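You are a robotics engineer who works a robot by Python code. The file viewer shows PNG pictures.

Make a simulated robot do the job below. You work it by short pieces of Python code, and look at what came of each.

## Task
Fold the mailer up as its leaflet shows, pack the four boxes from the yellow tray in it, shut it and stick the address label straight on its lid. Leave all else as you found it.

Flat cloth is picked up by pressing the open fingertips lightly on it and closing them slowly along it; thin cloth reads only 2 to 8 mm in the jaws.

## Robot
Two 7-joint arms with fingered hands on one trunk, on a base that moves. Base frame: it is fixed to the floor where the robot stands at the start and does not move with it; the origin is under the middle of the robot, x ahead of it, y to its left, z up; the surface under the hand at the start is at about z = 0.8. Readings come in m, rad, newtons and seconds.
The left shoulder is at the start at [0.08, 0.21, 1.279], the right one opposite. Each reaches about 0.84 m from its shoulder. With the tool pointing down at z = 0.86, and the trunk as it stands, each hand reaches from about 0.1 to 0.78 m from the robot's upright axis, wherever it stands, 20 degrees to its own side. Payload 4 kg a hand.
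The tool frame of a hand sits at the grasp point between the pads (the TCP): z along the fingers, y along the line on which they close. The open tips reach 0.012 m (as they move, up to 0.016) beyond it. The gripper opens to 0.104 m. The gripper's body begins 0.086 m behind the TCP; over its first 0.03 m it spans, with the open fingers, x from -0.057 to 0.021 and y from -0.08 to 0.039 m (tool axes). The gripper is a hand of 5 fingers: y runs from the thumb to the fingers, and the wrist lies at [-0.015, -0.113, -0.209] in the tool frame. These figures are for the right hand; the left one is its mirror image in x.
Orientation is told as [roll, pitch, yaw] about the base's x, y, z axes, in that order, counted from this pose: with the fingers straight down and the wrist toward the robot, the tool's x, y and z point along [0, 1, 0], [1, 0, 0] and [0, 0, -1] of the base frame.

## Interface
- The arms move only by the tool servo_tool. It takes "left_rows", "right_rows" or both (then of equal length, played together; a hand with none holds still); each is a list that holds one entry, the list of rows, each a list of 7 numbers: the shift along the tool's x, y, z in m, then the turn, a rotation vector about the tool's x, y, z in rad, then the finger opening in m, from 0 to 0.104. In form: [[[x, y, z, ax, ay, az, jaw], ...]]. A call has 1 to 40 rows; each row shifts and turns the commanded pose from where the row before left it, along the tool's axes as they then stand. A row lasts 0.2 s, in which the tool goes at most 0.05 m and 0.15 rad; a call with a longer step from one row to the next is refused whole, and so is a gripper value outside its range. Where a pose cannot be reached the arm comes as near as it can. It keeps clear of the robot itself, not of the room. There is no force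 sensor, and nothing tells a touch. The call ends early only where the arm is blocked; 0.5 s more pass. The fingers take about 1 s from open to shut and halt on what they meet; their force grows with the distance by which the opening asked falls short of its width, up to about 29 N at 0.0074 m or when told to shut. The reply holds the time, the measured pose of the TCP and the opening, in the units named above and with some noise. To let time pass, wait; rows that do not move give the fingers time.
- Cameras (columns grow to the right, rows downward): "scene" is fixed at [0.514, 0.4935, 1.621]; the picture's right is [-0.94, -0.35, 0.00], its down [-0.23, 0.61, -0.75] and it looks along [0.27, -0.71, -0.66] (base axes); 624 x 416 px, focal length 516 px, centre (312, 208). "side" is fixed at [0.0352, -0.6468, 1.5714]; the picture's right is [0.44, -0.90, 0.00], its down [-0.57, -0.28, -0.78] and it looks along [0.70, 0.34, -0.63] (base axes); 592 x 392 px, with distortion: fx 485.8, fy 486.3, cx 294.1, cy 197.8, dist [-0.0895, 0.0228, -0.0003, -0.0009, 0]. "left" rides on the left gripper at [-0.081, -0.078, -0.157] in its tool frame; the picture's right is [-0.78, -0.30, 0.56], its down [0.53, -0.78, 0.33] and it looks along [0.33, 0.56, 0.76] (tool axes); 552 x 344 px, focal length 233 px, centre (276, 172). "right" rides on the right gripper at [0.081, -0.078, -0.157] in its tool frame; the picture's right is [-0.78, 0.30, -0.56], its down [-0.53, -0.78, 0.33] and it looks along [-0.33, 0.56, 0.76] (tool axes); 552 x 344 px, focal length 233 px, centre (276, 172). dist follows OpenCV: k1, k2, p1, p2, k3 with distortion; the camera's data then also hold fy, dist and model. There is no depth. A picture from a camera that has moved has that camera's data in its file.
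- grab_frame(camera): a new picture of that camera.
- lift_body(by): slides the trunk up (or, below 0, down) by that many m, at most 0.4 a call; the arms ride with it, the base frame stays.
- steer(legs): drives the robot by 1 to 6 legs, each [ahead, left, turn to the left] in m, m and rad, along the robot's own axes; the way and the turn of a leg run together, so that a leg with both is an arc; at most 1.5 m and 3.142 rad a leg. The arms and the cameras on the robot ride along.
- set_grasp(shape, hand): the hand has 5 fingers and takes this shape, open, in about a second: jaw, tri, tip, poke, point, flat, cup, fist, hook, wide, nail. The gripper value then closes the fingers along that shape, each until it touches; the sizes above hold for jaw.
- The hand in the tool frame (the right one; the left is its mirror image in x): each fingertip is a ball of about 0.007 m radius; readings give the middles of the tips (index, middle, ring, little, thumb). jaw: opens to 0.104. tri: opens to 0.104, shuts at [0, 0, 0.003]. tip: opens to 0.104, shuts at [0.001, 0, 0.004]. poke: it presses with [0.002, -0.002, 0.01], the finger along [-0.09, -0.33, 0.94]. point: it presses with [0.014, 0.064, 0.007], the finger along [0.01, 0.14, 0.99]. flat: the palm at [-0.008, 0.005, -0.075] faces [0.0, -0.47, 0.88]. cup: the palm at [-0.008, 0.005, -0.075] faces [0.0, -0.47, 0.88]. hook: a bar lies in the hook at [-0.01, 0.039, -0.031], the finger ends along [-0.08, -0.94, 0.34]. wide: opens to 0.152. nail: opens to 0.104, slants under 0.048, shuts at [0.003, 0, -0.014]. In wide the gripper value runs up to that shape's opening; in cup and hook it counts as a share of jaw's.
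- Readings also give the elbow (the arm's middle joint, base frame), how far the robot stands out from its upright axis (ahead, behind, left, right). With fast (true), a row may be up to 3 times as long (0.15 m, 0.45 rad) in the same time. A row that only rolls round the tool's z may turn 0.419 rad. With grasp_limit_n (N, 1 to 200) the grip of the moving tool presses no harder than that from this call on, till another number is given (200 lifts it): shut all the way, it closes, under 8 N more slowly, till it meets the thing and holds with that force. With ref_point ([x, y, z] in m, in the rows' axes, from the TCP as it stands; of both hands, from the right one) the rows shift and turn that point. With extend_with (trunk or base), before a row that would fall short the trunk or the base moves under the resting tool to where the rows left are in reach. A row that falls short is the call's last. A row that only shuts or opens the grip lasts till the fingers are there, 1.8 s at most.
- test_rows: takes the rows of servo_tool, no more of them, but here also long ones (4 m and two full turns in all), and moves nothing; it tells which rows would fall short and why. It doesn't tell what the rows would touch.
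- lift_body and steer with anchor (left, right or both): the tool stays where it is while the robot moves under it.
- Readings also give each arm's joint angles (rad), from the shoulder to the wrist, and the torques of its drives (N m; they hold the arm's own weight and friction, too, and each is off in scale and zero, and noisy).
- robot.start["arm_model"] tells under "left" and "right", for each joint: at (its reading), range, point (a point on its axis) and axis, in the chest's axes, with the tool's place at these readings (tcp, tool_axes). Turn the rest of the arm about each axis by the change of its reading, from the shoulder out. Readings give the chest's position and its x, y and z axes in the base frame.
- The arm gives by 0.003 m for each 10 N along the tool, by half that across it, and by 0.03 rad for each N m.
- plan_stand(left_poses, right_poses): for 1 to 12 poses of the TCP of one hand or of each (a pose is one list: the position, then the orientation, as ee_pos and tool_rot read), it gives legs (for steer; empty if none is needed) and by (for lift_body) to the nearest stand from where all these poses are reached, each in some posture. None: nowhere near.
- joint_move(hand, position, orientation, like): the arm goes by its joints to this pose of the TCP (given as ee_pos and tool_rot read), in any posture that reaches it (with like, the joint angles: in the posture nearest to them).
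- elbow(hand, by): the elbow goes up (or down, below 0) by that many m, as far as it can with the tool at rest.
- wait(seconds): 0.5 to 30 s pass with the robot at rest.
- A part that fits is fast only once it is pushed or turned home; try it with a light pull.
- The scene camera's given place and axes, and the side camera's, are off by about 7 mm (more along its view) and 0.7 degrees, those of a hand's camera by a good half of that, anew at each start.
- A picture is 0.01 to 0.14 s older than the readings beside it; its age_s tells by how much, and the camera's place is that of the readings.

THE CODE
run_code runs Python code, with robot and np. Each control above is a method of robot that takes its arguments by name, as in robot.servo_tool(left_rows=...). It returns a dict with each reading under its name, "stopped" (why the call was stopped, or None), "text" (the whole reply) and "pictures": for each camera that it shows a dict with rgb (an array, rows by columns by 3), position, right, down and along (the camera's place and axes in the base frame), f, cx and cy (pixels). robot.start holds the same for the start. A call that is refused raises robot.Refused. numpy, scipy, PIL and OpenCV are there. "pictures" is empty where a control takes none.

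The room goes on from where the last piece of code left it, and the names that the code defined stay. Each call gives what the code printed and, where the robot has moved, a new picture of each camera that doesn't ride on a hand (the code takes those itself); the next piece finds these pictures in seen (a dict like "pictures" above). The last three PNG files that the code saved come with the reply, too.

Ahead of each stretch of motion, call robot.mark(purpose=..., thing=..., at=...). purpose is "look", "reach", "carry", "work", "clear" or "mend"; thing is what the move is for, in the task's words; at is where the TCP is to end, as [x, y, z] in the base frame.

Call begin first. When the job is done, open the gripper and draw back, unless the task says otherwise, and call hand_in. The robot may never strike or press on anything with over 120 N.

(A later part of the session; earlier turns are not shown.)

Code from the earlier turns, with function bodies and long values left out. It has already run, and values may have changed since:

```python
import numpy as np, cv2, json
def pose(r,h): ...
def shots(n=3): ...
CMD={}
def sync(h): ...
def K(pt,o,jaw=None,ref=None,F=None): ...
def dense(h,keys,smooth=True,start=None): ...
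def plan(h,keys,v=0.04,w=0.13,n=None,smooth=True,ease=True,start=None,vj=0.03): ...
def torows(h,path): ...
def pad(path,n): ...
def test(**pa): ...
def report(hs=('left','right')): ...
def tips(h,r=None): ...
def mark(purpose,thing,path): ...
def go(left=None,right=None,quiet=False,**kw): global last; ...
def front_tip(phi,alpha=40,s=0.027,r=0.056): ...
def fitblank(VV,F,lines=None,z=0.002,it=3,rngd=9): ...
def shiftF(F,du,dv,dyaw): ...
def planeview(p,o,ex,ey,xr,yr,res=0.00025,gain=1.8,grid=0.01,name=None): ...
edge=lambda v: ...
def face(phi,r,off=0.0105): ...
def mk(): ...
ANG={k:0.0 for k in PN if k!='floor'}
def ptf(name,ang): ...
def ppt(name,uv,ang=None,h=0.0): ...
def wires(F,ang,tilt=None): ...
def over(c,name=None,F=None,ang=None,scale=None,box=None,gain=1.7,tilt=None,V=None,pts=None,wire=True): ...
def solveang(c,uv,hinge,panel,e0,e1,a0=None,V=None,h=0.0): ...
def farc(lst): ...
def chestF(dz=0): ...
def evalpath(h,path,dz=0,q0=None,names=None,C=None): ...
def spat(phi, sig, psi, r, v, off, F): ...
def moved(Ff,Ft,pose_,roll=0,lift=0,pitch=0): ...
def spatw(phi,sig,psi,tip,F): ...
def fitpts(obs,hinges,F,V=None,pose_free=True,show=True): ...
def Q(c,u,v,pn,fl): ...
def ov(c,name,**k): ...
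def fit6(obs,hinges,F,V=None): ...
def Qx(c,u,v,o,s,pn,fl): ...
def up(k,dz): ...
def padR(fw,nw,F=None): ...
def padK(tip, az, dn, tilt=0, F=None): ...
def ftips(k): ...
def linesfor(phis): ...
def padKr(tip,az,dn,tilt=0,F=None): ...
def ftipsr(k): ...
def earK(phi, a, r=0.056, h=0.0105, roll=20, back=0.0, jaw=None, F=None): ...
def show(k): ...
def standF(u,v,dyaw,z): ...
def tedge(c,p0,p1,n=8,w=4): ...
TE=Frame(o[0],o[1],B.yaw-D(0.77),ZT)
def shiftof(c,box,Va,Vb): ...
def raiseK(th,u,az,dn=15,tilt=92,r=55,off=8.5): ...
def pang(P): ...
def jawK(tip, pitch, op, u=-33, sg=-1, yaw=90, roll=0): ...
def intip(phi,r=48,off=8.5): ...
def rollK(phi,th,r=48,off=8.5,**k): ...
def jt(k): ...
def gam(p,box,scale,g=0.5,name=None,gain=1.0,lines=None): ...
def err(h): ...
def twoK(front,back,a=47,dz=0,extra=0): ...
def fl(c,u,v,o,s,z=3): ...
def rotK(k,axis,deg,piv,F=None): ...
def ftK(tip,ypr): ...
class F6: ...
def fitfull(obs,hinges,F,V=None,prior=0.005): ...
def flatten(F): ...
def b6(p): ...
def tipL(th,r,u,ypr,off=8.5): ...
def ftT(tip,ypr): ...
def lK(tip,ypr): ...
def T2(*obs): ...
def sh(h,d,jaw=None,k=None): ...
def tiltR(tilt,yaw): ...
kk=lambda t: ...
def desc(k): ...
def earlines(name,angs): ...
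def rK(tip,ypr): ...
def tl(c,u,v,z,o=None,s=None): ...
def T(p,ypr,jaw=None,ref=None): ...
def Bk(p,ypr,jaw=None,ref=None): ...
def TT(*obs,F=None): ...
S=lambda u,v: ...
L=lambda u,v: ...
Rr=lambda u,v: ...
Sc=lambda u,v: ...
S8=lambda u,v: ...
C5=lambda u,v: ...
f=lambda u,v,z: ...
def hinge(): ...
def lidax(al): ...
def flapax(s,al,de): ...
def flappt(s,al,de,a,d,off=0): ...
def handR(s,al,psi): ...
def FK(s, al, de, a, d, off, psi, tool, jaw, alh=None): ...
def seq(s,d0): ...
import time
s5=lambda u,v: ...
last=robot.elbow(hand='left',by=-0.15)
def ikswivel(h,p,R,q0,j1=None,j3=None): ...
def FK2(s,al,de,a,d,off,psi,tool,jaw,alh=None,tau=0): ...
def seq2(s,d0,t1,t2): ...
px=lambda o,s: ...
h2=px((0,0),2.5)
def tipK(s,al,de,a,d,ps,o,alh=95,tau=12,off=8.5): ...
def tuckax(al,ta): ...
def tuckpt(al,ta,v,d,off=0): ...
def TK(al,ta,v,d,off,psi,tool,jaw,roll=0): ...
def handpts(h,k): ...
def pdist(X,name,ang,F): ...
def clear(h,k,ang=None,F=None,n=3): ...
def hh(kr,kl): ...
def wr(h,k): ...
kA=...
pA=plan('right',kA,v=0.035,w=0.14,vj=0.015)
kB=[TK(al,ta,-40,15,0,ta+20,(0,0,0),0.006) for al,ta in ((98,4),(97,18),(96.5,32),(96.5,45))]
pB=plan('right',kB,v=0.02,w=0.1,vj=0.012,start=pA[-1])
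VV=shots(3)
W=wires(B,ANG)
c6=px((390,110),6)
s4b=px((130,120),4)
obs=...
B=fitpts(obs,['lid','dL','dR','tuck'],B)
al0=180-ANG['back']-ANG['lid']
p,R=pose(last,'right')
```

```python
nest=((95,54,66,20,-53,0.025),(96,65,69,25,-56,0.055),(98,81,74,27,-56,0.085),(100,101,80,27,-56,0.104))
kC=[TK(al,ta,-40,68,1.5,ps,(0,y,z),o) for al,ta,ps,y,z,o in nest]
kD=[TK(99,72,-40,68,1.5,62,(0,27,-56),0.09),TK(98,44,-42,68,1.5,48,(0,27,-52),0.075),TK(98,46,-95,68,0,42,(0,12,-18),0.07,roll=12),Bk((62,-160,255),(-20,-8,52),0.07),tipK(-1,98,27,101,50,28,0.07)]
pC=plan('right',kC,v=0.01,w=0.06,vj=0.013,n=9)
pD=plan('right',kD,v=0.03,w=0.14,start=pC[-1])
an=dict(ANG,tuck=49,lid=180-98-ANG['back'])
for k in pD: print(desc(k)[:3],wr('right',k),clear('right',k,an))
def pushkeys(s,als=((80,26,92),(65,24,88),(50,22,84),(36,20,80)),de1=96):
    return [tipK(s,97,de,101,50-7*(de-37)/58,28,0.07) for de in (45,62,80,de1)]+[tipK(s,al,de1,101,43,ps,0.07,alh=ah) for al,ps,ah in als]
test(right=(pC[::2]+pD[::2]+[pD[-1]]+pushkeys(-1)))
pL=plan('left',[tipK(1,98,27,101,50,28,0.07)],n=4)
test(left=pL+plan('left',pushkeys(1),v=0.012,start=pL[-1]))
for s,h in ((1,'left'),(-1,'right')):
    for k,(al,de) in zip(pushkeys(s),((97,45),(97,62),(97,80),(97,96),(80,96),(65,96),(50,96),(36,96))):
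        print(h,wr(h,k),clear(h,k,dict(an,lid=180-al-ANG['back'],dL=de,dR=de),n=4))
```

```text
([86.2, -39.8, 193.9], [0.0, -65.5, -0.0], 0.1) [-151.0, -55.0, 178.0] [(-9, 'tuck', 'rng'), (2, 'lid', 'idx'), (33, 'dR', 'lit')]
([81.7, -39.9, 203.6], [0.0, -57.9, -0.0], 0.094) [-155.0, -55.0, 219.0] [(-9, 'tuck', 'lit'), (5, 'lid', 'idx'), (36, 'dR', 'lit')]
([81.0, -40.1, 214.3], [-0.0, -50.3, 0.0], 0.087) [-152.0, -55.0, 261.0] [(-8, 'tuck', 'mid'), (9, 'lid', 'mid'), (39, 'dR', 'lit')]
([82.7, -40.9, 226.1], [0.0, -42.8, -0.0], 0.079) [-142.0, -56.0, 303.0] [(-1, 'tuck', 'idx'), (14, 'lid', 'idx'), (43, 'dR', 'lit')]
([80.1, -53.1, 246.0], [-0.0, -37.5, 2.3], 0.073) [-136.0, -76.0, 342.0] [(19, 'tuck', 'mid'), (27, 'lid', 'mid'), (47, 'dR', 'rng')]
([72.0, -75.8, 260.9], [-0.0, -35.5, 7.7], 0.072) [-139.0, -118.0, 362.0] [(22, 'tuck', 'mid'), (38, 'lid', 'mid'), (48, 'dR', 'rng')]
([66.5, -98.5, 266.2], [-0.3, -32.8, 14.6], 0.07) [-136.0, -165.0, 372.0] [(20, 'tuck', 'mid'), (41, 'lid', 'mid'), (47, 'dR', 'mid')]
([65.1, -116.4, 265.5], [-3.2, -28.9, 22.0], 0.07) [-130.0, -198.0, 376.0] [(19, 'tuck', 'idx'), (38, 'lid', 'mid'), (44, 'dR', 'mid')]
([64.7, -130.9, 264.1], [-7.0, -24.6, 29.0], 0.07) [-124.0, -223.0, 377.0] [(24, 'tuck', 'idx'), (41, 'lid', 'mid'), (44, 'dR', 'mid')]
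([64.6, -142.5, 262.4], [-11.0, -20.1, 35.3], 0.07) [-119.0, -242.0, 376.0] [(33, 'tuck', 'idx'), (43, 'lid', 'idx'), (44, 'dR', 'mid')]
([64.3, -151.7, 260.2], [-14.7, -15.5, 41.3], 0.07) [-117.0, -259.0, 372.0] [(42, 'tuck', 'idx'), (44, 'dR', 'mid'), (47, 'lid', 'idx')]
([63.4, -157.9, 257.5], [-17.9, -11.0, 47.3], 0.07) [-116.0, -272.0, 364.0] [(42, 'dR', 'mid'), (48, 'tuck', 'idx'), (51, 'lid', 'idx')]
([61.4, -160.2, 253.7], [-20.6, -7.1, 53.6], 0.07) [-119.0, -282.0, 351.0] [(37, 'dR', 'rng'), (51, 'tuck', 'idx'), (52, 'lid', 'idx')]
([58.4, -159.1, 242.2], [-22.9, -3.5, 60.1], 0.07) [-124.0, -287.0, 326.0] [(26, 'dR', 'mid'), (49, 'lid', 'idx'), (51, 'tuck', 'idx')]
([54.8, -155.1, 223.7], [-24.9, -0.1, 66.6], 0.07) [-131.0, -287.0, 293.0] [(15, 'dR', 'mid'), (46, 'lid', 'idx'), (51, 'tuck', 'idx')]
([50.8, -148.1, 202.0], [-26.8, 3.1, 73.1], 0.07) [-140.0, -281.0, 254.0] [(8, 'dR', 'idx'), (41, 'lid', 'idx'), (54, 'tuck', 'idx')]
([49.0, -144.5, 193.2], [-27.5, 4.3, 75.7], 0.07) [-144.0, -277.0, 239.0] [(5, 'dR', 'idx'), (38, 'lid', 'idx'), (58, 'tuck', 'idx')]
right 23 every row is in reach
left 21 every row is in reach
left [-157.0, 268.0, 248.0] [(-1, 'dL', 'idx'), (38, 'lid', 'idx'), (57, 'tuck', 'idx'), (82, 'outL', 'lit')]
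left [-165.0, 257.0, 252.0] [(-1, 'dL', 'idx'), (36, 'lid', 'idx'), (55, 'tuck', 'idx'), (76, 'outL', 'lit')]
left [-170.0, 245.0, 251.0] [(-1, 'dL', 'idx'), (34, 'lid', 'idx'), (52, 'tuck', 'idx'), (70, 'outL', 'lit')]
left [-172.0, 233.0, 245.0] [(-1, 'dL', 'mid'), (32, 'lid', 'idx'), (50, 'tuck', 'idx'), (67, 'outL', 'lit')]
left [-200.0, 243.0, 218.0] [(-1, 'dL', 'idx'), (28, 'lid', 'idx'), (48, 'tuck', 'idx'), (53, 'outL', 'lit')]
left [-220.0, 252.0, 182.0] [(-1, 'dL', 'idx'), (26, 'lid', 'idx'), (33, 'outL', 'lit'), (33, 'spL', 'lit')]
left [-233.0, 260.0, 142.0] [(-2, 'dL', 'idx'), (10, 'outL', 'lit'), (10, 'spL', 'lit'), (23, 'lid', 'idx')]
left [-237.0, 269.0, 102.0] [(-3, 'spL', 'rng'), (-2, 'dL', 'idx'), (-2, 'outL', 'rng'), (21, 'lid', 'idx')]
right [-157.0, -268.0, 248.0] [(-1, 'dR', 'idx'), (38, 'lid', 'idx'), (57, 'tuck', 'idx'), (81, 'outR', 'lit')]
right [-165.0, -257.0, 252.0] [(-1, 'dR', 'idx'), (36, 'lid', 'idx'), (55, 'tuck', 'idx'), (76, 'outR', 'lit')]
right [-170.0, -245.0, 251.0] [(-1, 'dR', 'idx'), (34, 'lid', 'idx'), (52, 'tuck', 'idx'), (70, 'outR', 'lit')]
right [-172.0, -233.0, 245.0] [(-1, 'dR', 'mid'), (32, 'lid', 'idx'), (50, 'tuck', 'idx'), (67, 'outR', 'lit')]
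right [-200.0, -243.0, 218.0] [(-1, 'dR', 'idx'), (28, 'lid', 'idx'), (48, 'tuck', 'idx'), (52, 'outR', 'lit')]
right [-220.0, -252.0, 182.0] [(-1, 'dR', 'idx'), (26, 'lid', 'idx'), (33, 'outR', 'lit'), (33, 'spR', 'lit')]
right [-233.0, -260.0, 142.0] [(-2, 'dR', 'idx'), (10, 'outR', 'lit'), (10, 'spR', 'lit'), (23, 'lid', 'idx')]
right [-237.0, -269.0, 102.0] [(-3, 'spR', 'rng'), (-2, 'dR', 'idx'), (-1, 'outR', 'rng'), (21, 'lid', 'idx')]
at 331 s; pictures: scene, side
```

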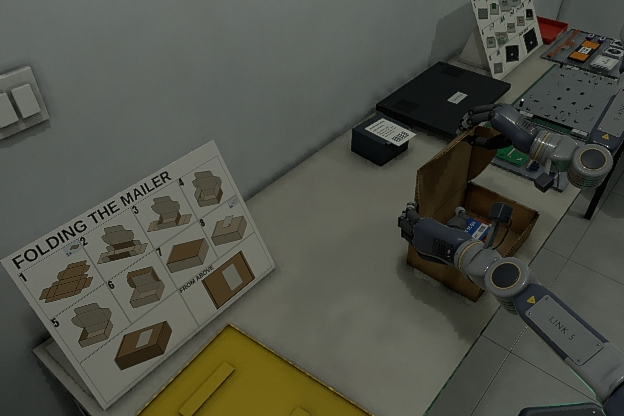

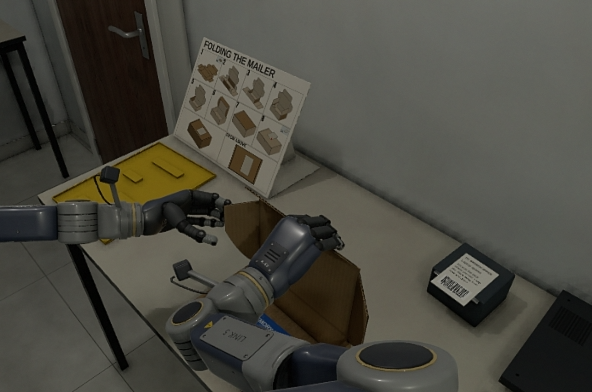

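```python
pR=pC+pD[:12]
pL=plan('left',[tipK(1,98,25,101,50,28,0.07)],n=4)
mark('work',"tuck flap of the mailer's lid",pR)
go(left=pL,right=pR)
time.sleep(0.6); VV=shots(3); ANG.update(tuck=49,lid=180-98-ANG['back']); W=wires(B,ANG)
gam(VV['side'],(130,150,440,392),4,0.7,'a.png',1.3,lines=W)
gam(VV['scene'],(390,110,560,320),6,0.65,'b.png',1.6,lines=W)
ov('left','c.png')
```

```text
t 335.8 chest z 1.2779
left tcp [ 49.7 144.8 193.7] ypr [ 27.3   3.8 -75.2] err [-1.  -0.2  1.1] [ 0.5  0.2 -0.2] gap 0.0706 q [ 1.42  0.85 -1.98  1.71 -0.18 -0.07  2.45] tau [0.22, 3.48, 3.97, 6.9, -0.33, 0.77, -0.21]
right tcp [  64.9 -159.4  257.3] ypr [-18.  -11.1  47.7] err [ 1.5 -1.5 -0.2] [ 0.3 -0.2  0. ] gap 0.0692 q [ 1.22  1.31 -1.85  1.92  0.31 -0.45  1.94] tau [-1.08, 9.78, 5.69, 2.35, -0.65, 0.56, -0.04]
at 336 s; pictures: scene, side, a.png, b.png, c.png
```

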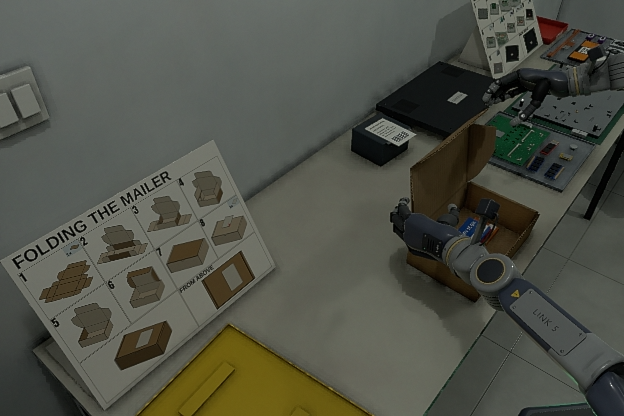

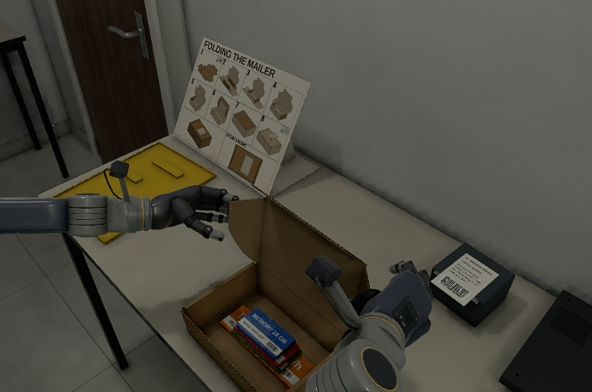

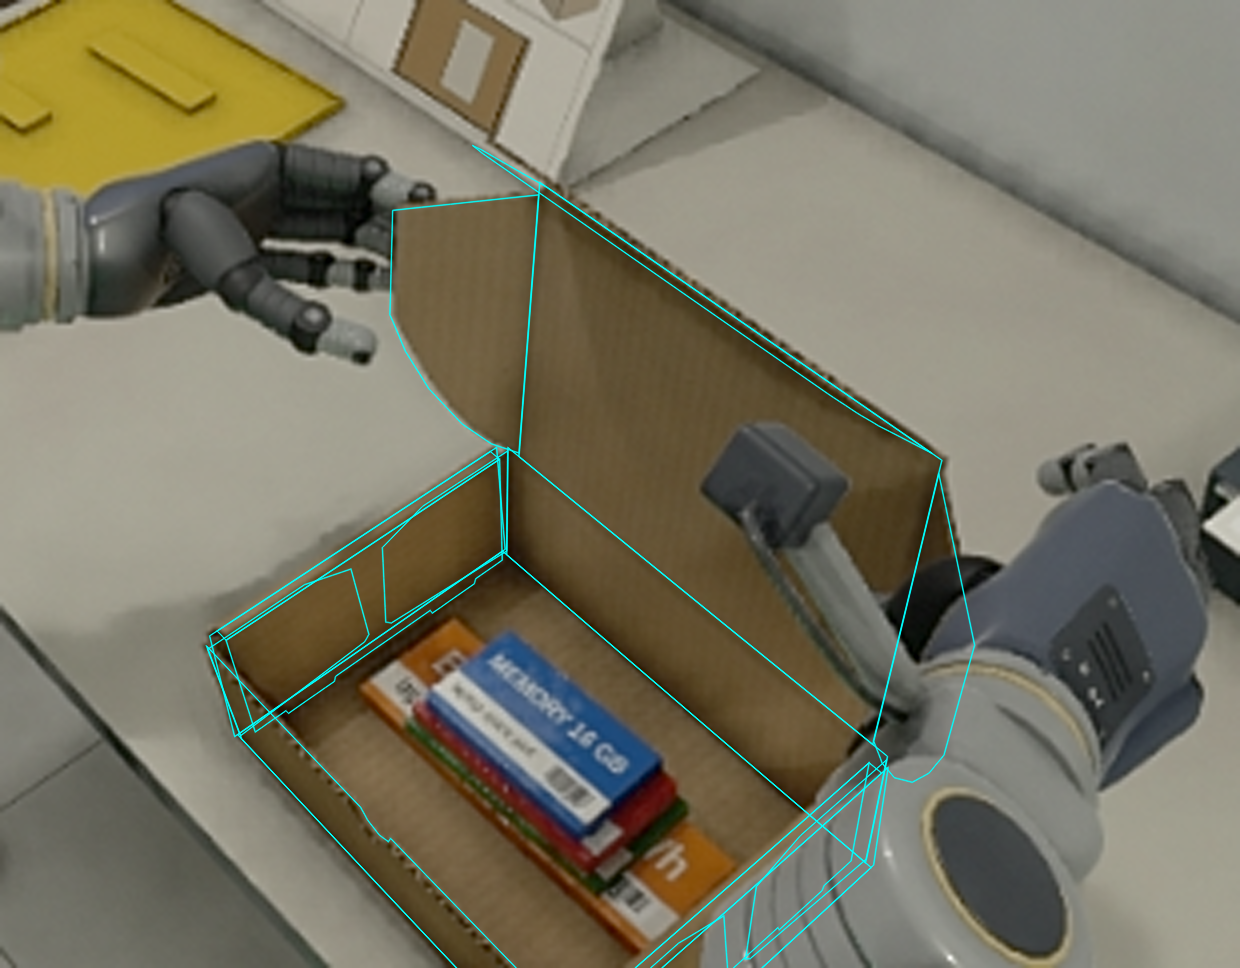

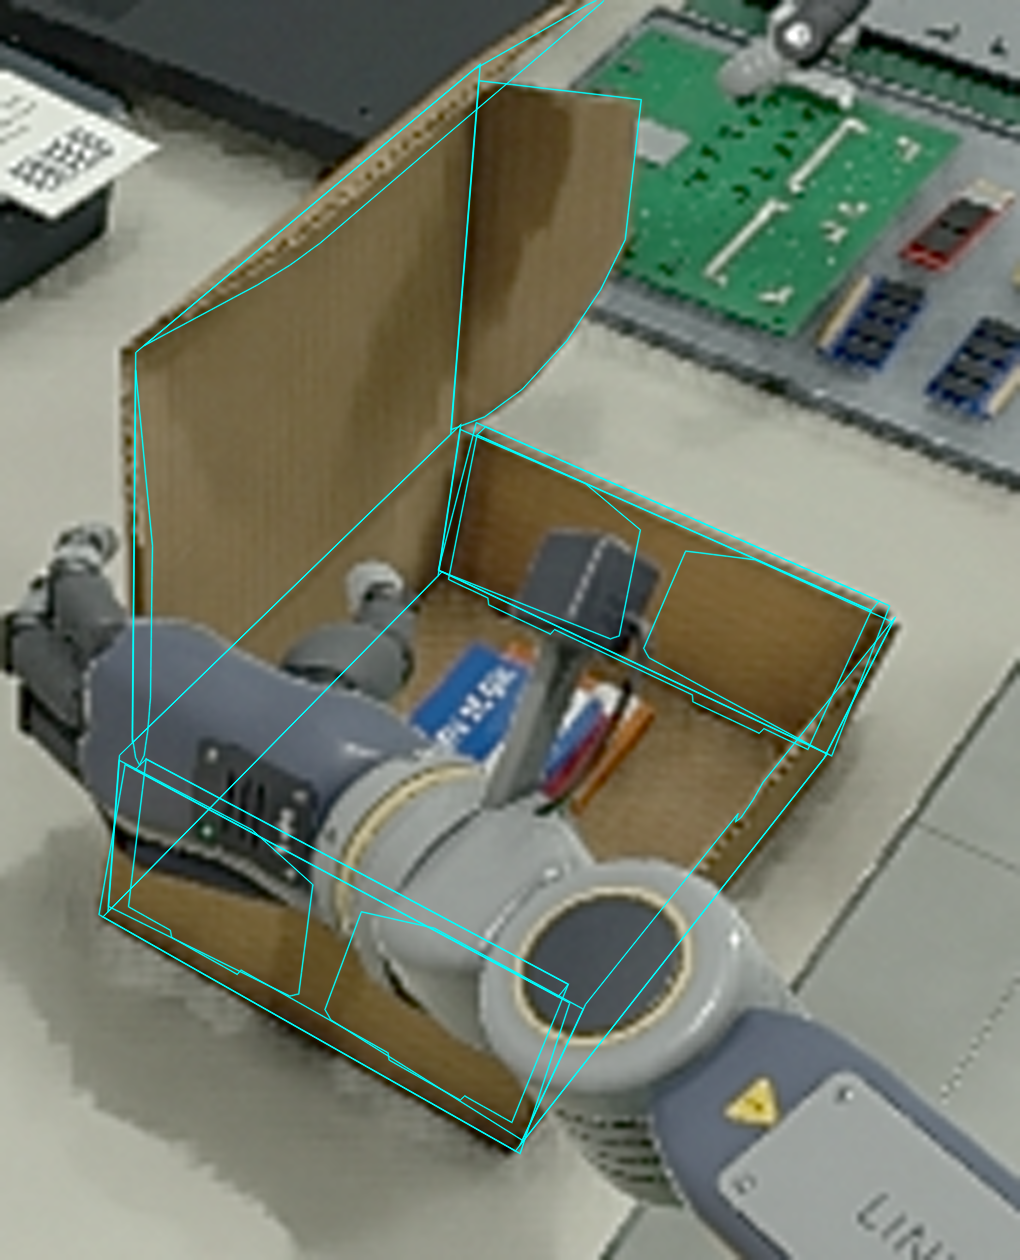

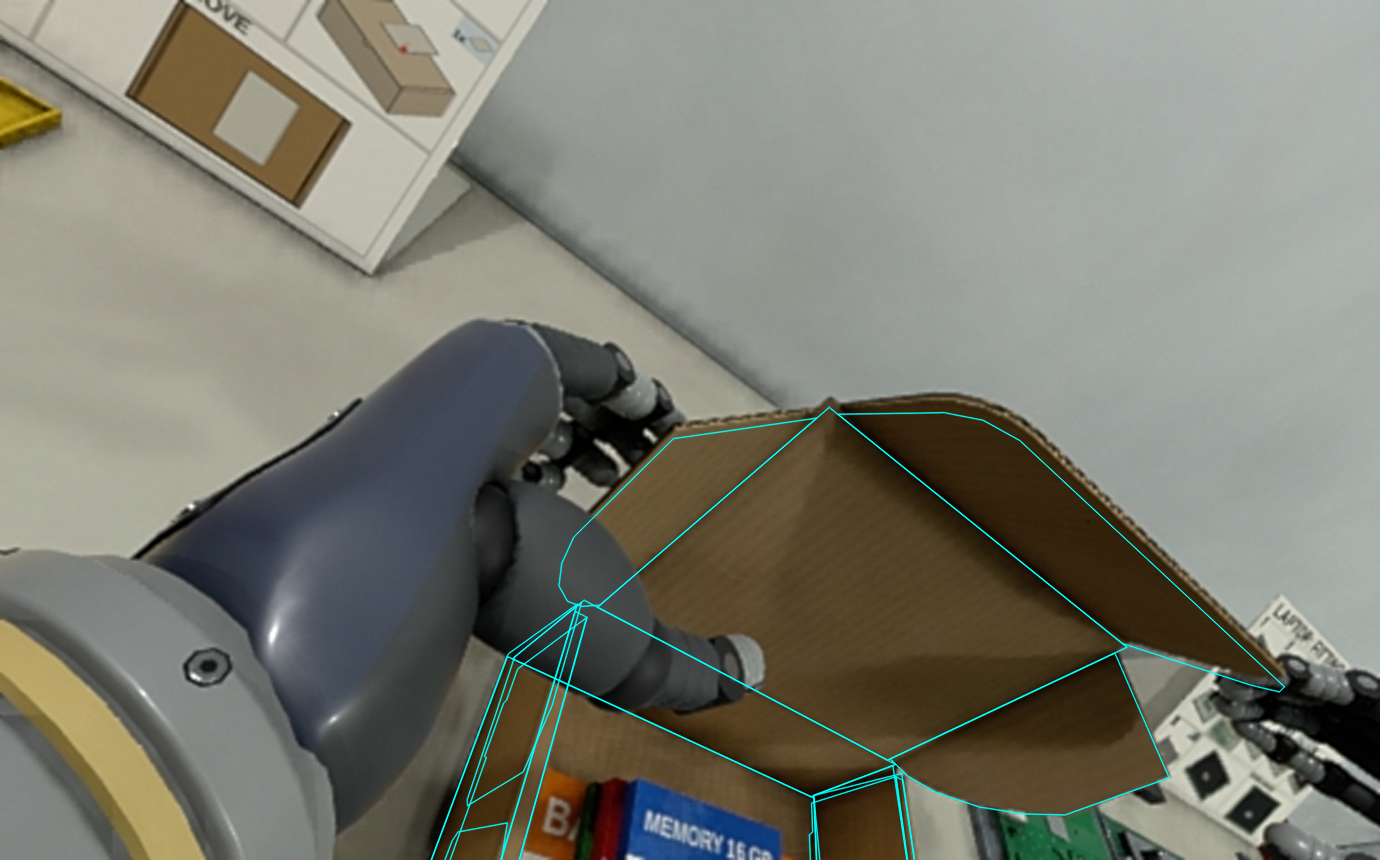

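```python
ANG.update(tuck=46,lid=-4.3)
def pushk(s): return [tipK(s,al,de,101,50-7*(de-37)/58,28,0.07) for al,de in ((99,34),(99,45),(98.5,62),(97.5,80),(96,96))]
def pullk(s,als=((80,26,93,102),(65,24,91,104),(50,22,89,106),(38,20,87,107))): return [tipK(s,al,96,a,43,ps,0.07,alh=ah) for al,ps,ah,a in als]
pR0=plan('right',[tipK(-1,99,26,101,50,28,0.07)],v=0.025,w=0.12)
print([clear('right',k)[0] for k in pR0])
pR1=plan('right',pushk(-1),v=0.009,start=pR0[-1]); pL1=plan('left',pushk(1),v=0.009,n=len(pR1))
pR2=plan('right',pullk(-1),v=0.014,start=pR1[-1]); pL2=plan('left',pullk(1),v=0.014,start=pL1[-1])
test(right=pR0+pR1+pR2,left=pL1+pL2)
print(len(pR0),len(pR1),len(pL1),len(pR2))
```

```text
[(33, 'dR', 'mid'), (21, 'dR', 'mid'), (13, 'dR', 'mid'), (7, 'dR', 'idx'), (6, 'dR', 'idx'), (6, 'dR', 'idx')]
right 24 every row is in reach
left 18 every row is in reach
6 8 8 10
at 336 s; pictures: scene, side
```

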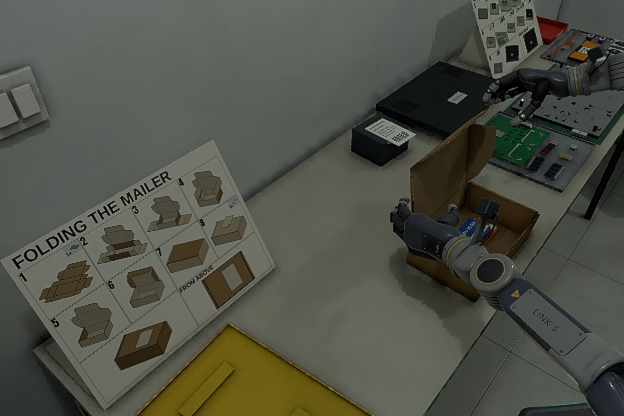

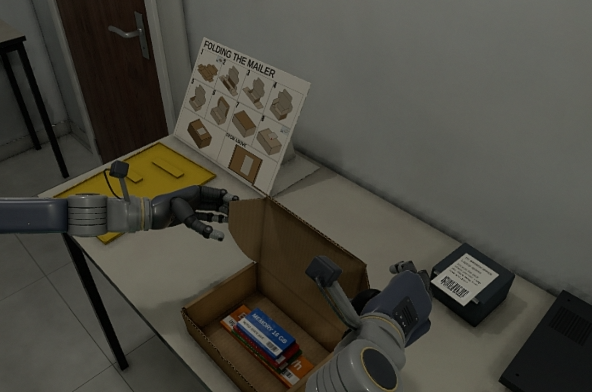

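```python
hold=[CMD['left']+(0.07,)]*len(pR0)
mark('work',"dust flaps of the mailer's lid",pR1)
go(left=hold+pL1,right=pR0+pR1)
time.sleep(0.6); VV=shots(3); ANG.update(dL=96,dR=96,lid=180-96-ANG['back']); W=wires(B,ANG)
gam(VV['side'],(130,150,440,392),4,0.7,'a.png',1.3,lines=W)
ov('left','b.png'); ov('right','c.png')
for h in ('left','right'): print(last[h+'_fingertips'])
```

```text
t 339.1 chest z 1.2788
left tcp [ 18.  103.4 202.9] ypr [ 29.   15.4 -82.6] err [-2.2  1.3 -0.7] [ 0.3  0.1 -0.2] gap 0.0705 q [ 1.51  0.74 -2.07  1.85 -0.12 -0.2   2.5 ] tau [-0.76, 2.1, 2.34, 9.45, -0.36, 1.7, -0.15]
right tcp [  21.  -103.8  204.4] ypr [-29.3  15.5  83. ] err [ 0.8 -1.7  0.8] [ 0.  -0.  -0.2] gap 0.0713 q [ 1.65  0.61 -2.09  1.87  0.2  -0.24  2.05] tau [-1.93, 3.0, 1.79, 6.7, -0.06, 1.49, -0.05]
[[-0.0062, 0.0412, 0.0046], [0.0114, 0.0431, 0.0034], [0.0265, 0.0415, 0.0007], [0.0417, 0.0434, -0.0132], [-0.0001, -0.0428, 0.0035]]
[[0.0048, 0.0419, 0.004], [-0.011, 0.0437, 0.0042], [-0.0266, 0.0432, -0.0002], [-0.0423, 0.0436, -0.0124], [-0.0003, -0.0422, 0.0039]]
at 339 s; pictures: scene, side, a.png, b.png, c.png
```

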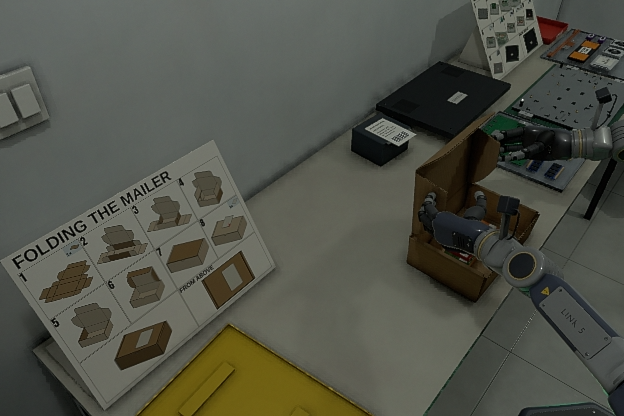

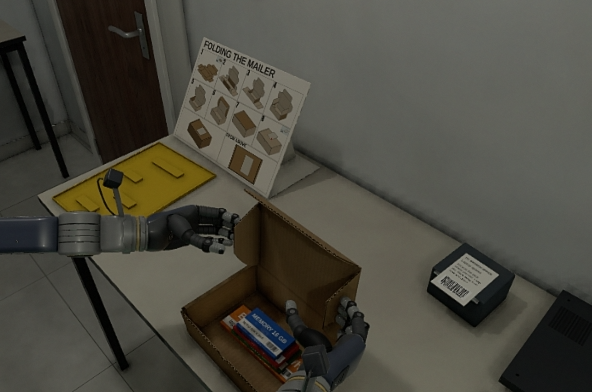

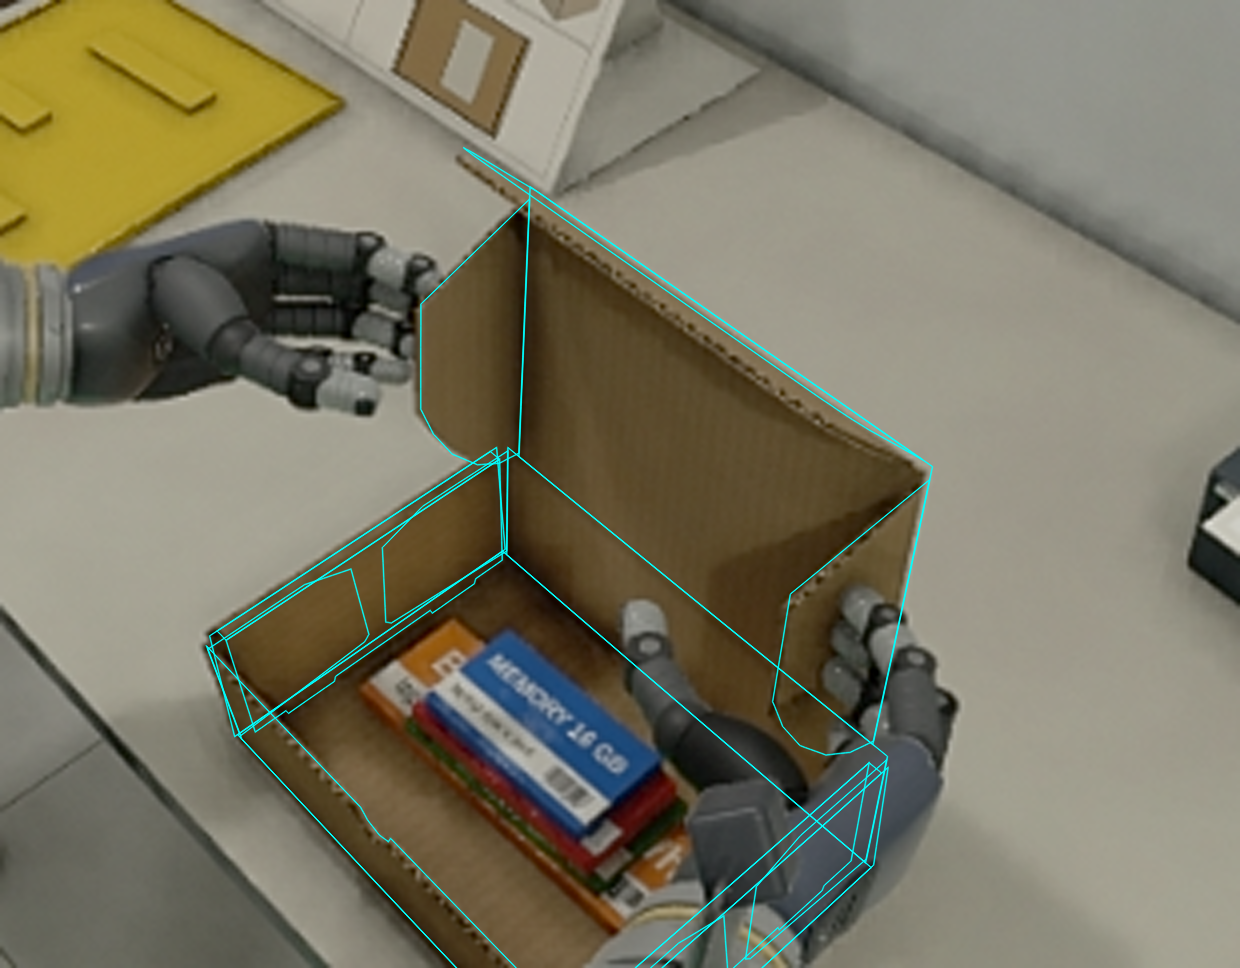

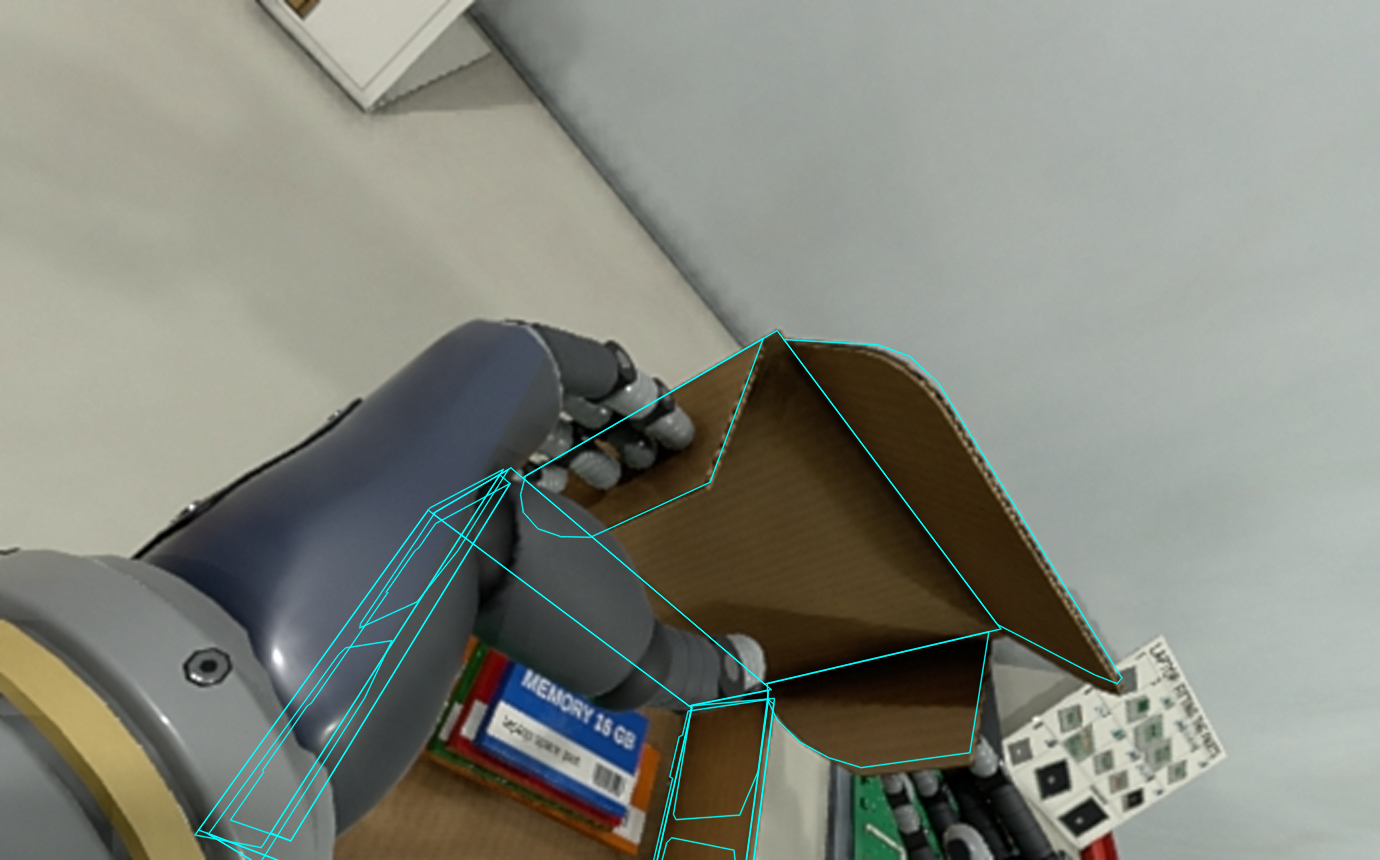

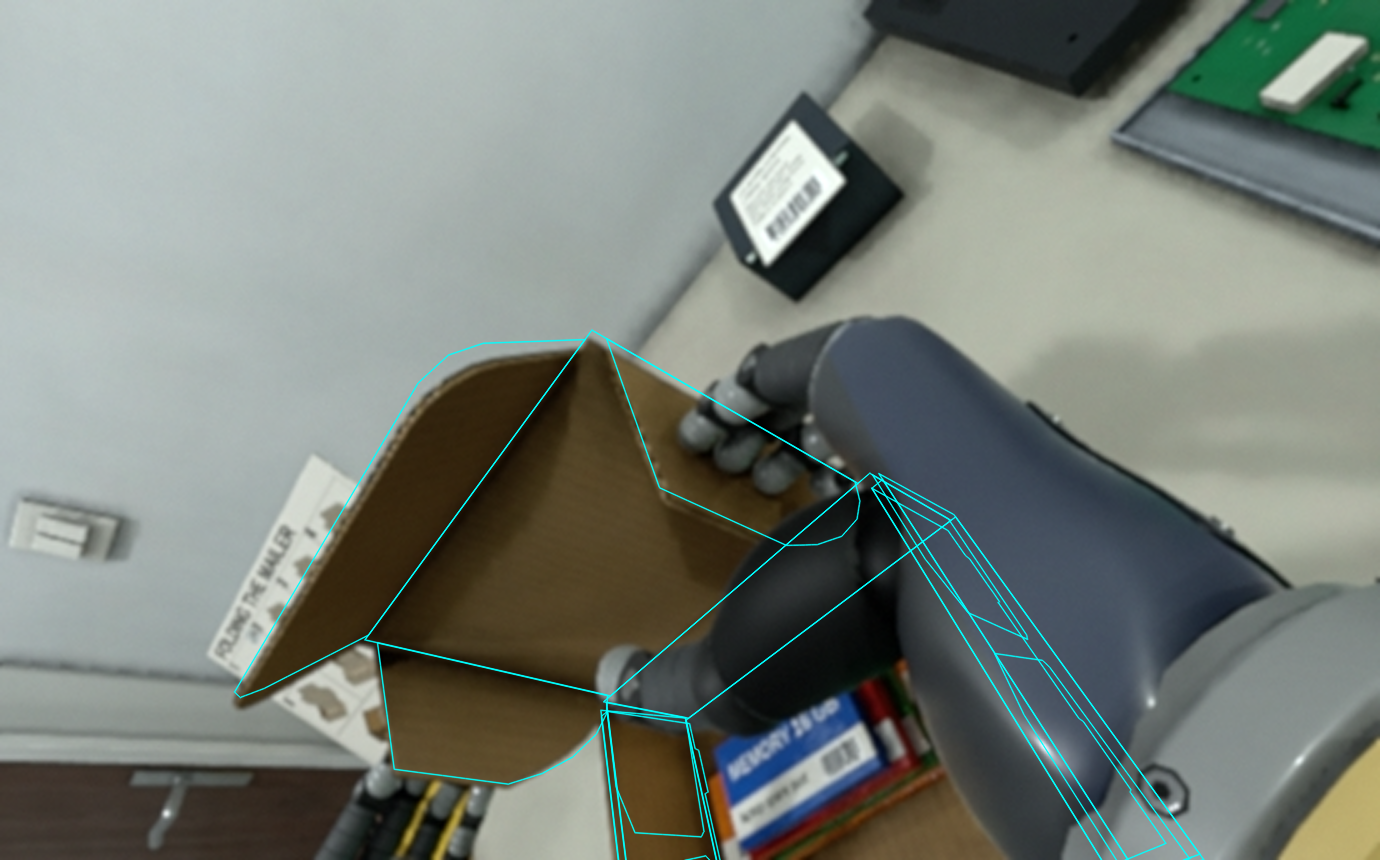

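```python
VLAB5=dict(VV)
als=((82,26,93,100),(67,24,91,99.5),(53,22,89,100),(40,20,87,101))
pR2=plan('right',pullk(-1,als),v=0.011); pL2=plan('left',pullk(1,als),v=0.011,n=len(pR2))
print(len(pR2),len(pL2)); test(right=pR2,left=pL2)
print(clear('right',pR2[-1],dict(ANG,lid=180-40-ANG['back']),n=5))
mark('work',"mailer's lid",pR2)
go(left=pL2,right=pR2)
time.sleep(0.6); VV=shots(3); ANG.update(lid=180-40-ANG['back']); W=wires(B,ANG)
gam(VV['side'],(130,180,400,392),5,0.7,'a.png',1.3,lines=W)
ov('left','b.png'); ov('right','c.png')
for h in ('left','right'): print(last[h+'_fingertips'])
```

```text
12 12
right 12 every row is in reach
left 12 every row is in reach
[(-2, 'dR', 'idx'), (-1, 'outR', 'lit'), (-1, 'spR', 'lit'), (21, 'lid', 'idx'), (30, 'tuck', 'th')]
t 342.1 chest z 1.2773
left tcp [-58.4 108.7 124.6] ypr [ 19.2   8.8 -87.1] err [-1.   0.4 -0.6] [ 0.6  0.3 -0.1] gap 0.07 q [ 1.85  0.69 -2.41  1.61  0.02  0.37  2.09] tau [-0.2, 2.22, 2.31, 8.93, 0.03, 1.25, 0.01]
right tcp [ -57.7 -107.7  127. ] ypr [-19.2   9.   87.7] err [-0.3  0.5  1.8] [-0.   0.3  0.1] gap 0.0691 q [ 1.78  0.74 -2.46  1.63  0.43  0.38  1.74] tau [-0.76, 4.56, 3.32, 5.87, -0.04, 1.25, -0.08]
[[-0.0062, 0.0431, 0.0046], [0.0112, 0.0425, 0.0046], [0.0265, 0.0415, 0.0007], [0.0427, 0.0435, -0.0132], [-0.0001, -0.0428, 0.0035]]
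[[0.0066, 0.0421, 0.0032], [-0.0108, 0.0421, 0.0037], [-0.0266, 0.0432, -0.0002], [-0.0423, 0.0436, -0.0124], [-0.0004, -0.0427, 0.0029]]
at 342 s; pictures: scene, side, a.png, b.png, c.png
```

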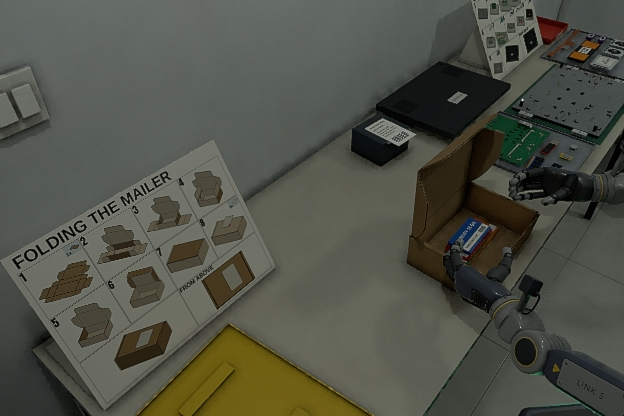

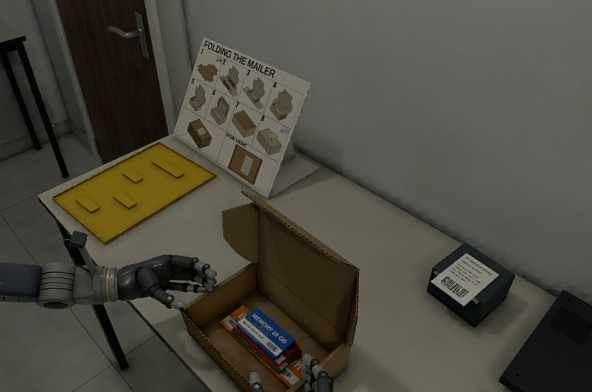

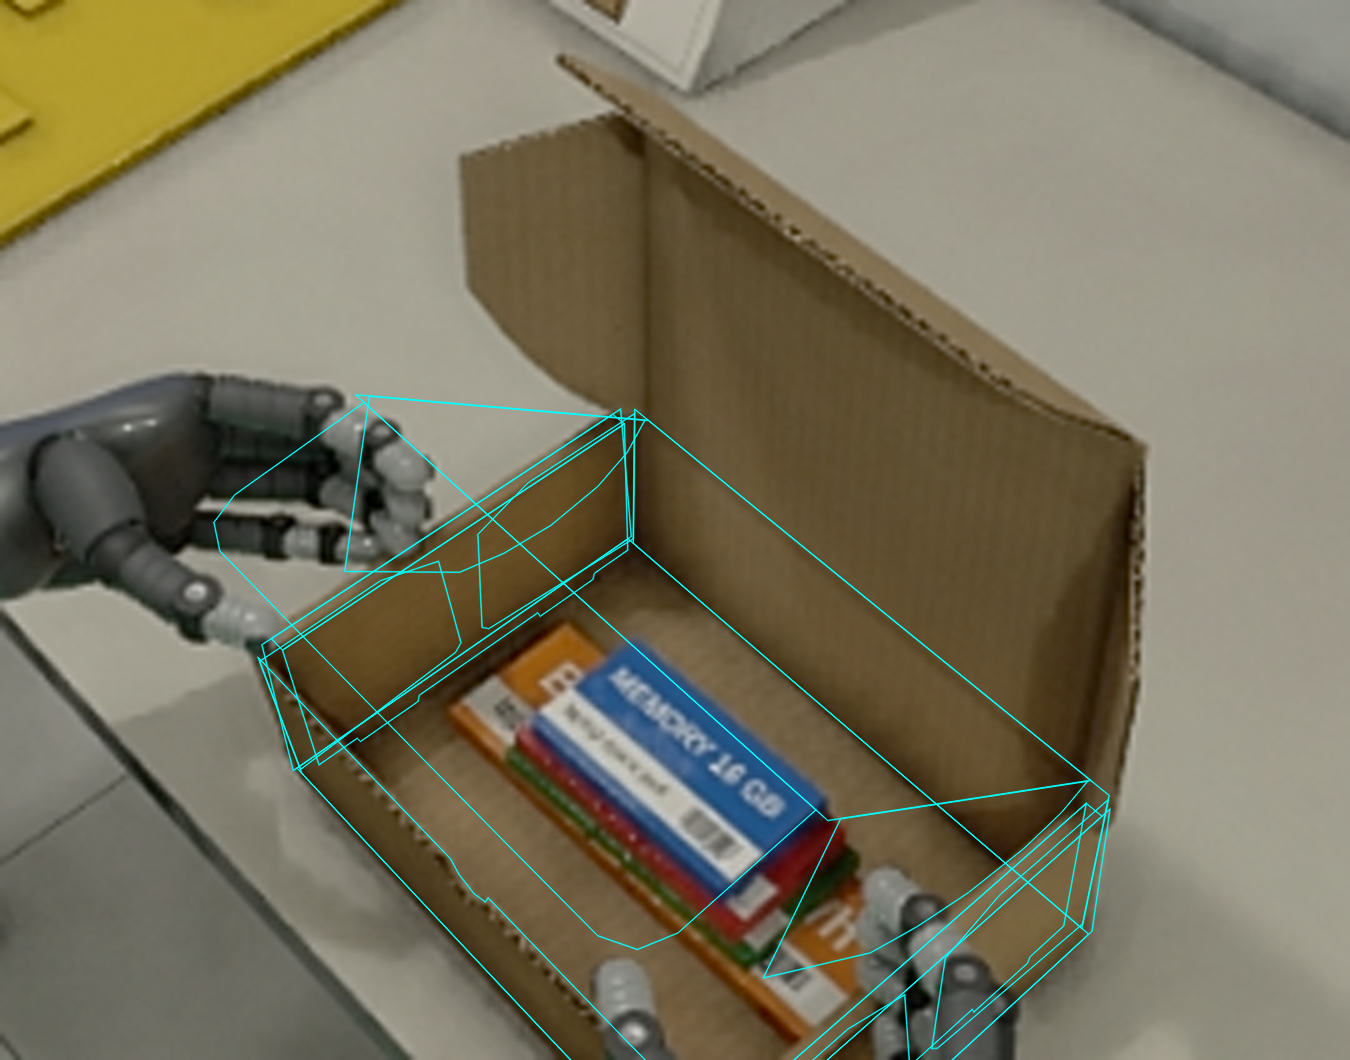

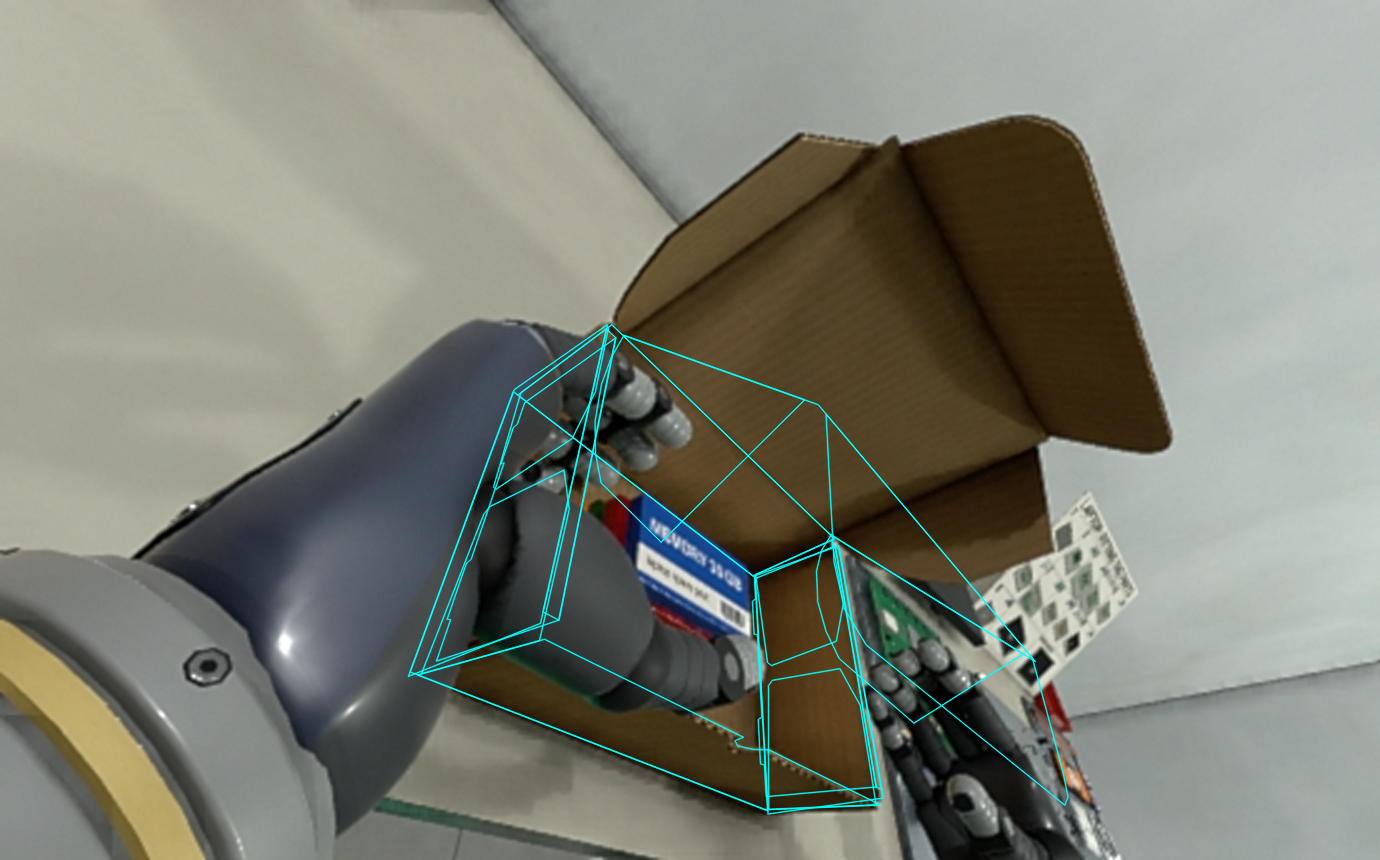

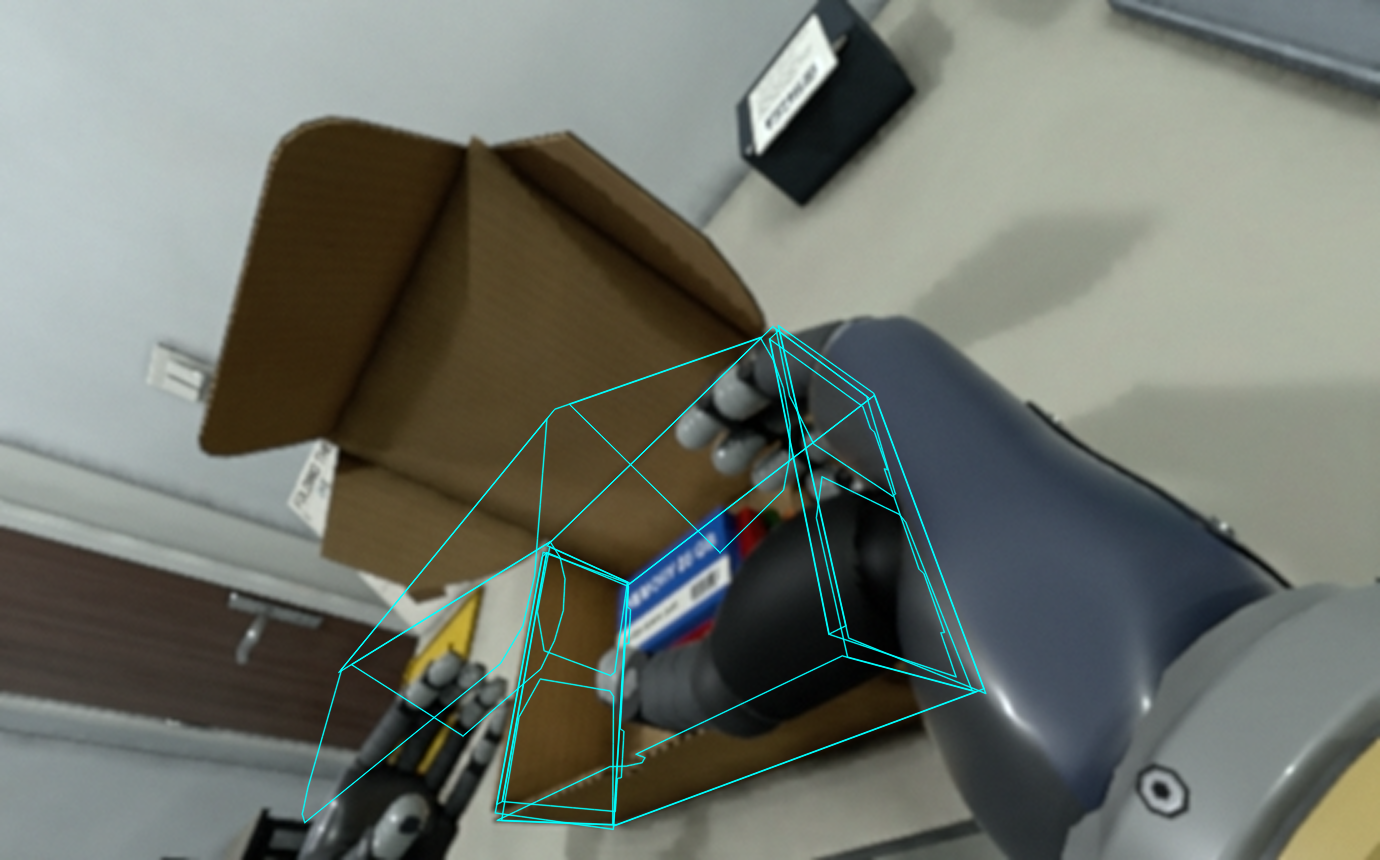

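```python
VLAB6=dict(VV)
gam(VV['left'],(205,120,315,290),8,0.7,'a.png',1.2)
gam(VV['side'],(140,245,230,320),14,0.7,'b.png',1.4)
gam(VV['scene'],(490,150,580,215),14,0.6,'c.png',1.8)
s5b=px((130,180),5)
obs=[('side',s5b(461,158),'dL',(287,180)),('side',s5b(1145,446),'lid',(315.6,-114.2)),('left',h2(802,135),'dL',(287,180)),('left',h2(896,139),'lid',(315.6,114.2)),('left',h2(1052,553),'dR',(287,-180)),('right',h2(570,132),'dR',(287,-180)),('right',h2(473,138),'lid',(315.6,-114.2)),('right',h2(323,556),'dL',(287,180)),('side',s5b(260,660),'front',(-156.5,122.4))]
ANG.update(lid=0,dL=50,dR=50); Bx=fitpts(obs,['lid','dL','dR'],B); print(180-ANG['back']-ANG['lid'])
```

```text
shift [2.2 0.5] -0.24 {'lid': 2.7, 'dL': 48.8, 'dR': 48.9} res [0.5 0.3 0.2 0.8 1.8 0.1 1.1 1.2 1.8]
91.89999999999999
at 342 s; pictures: a.png, b.png, c.png
```

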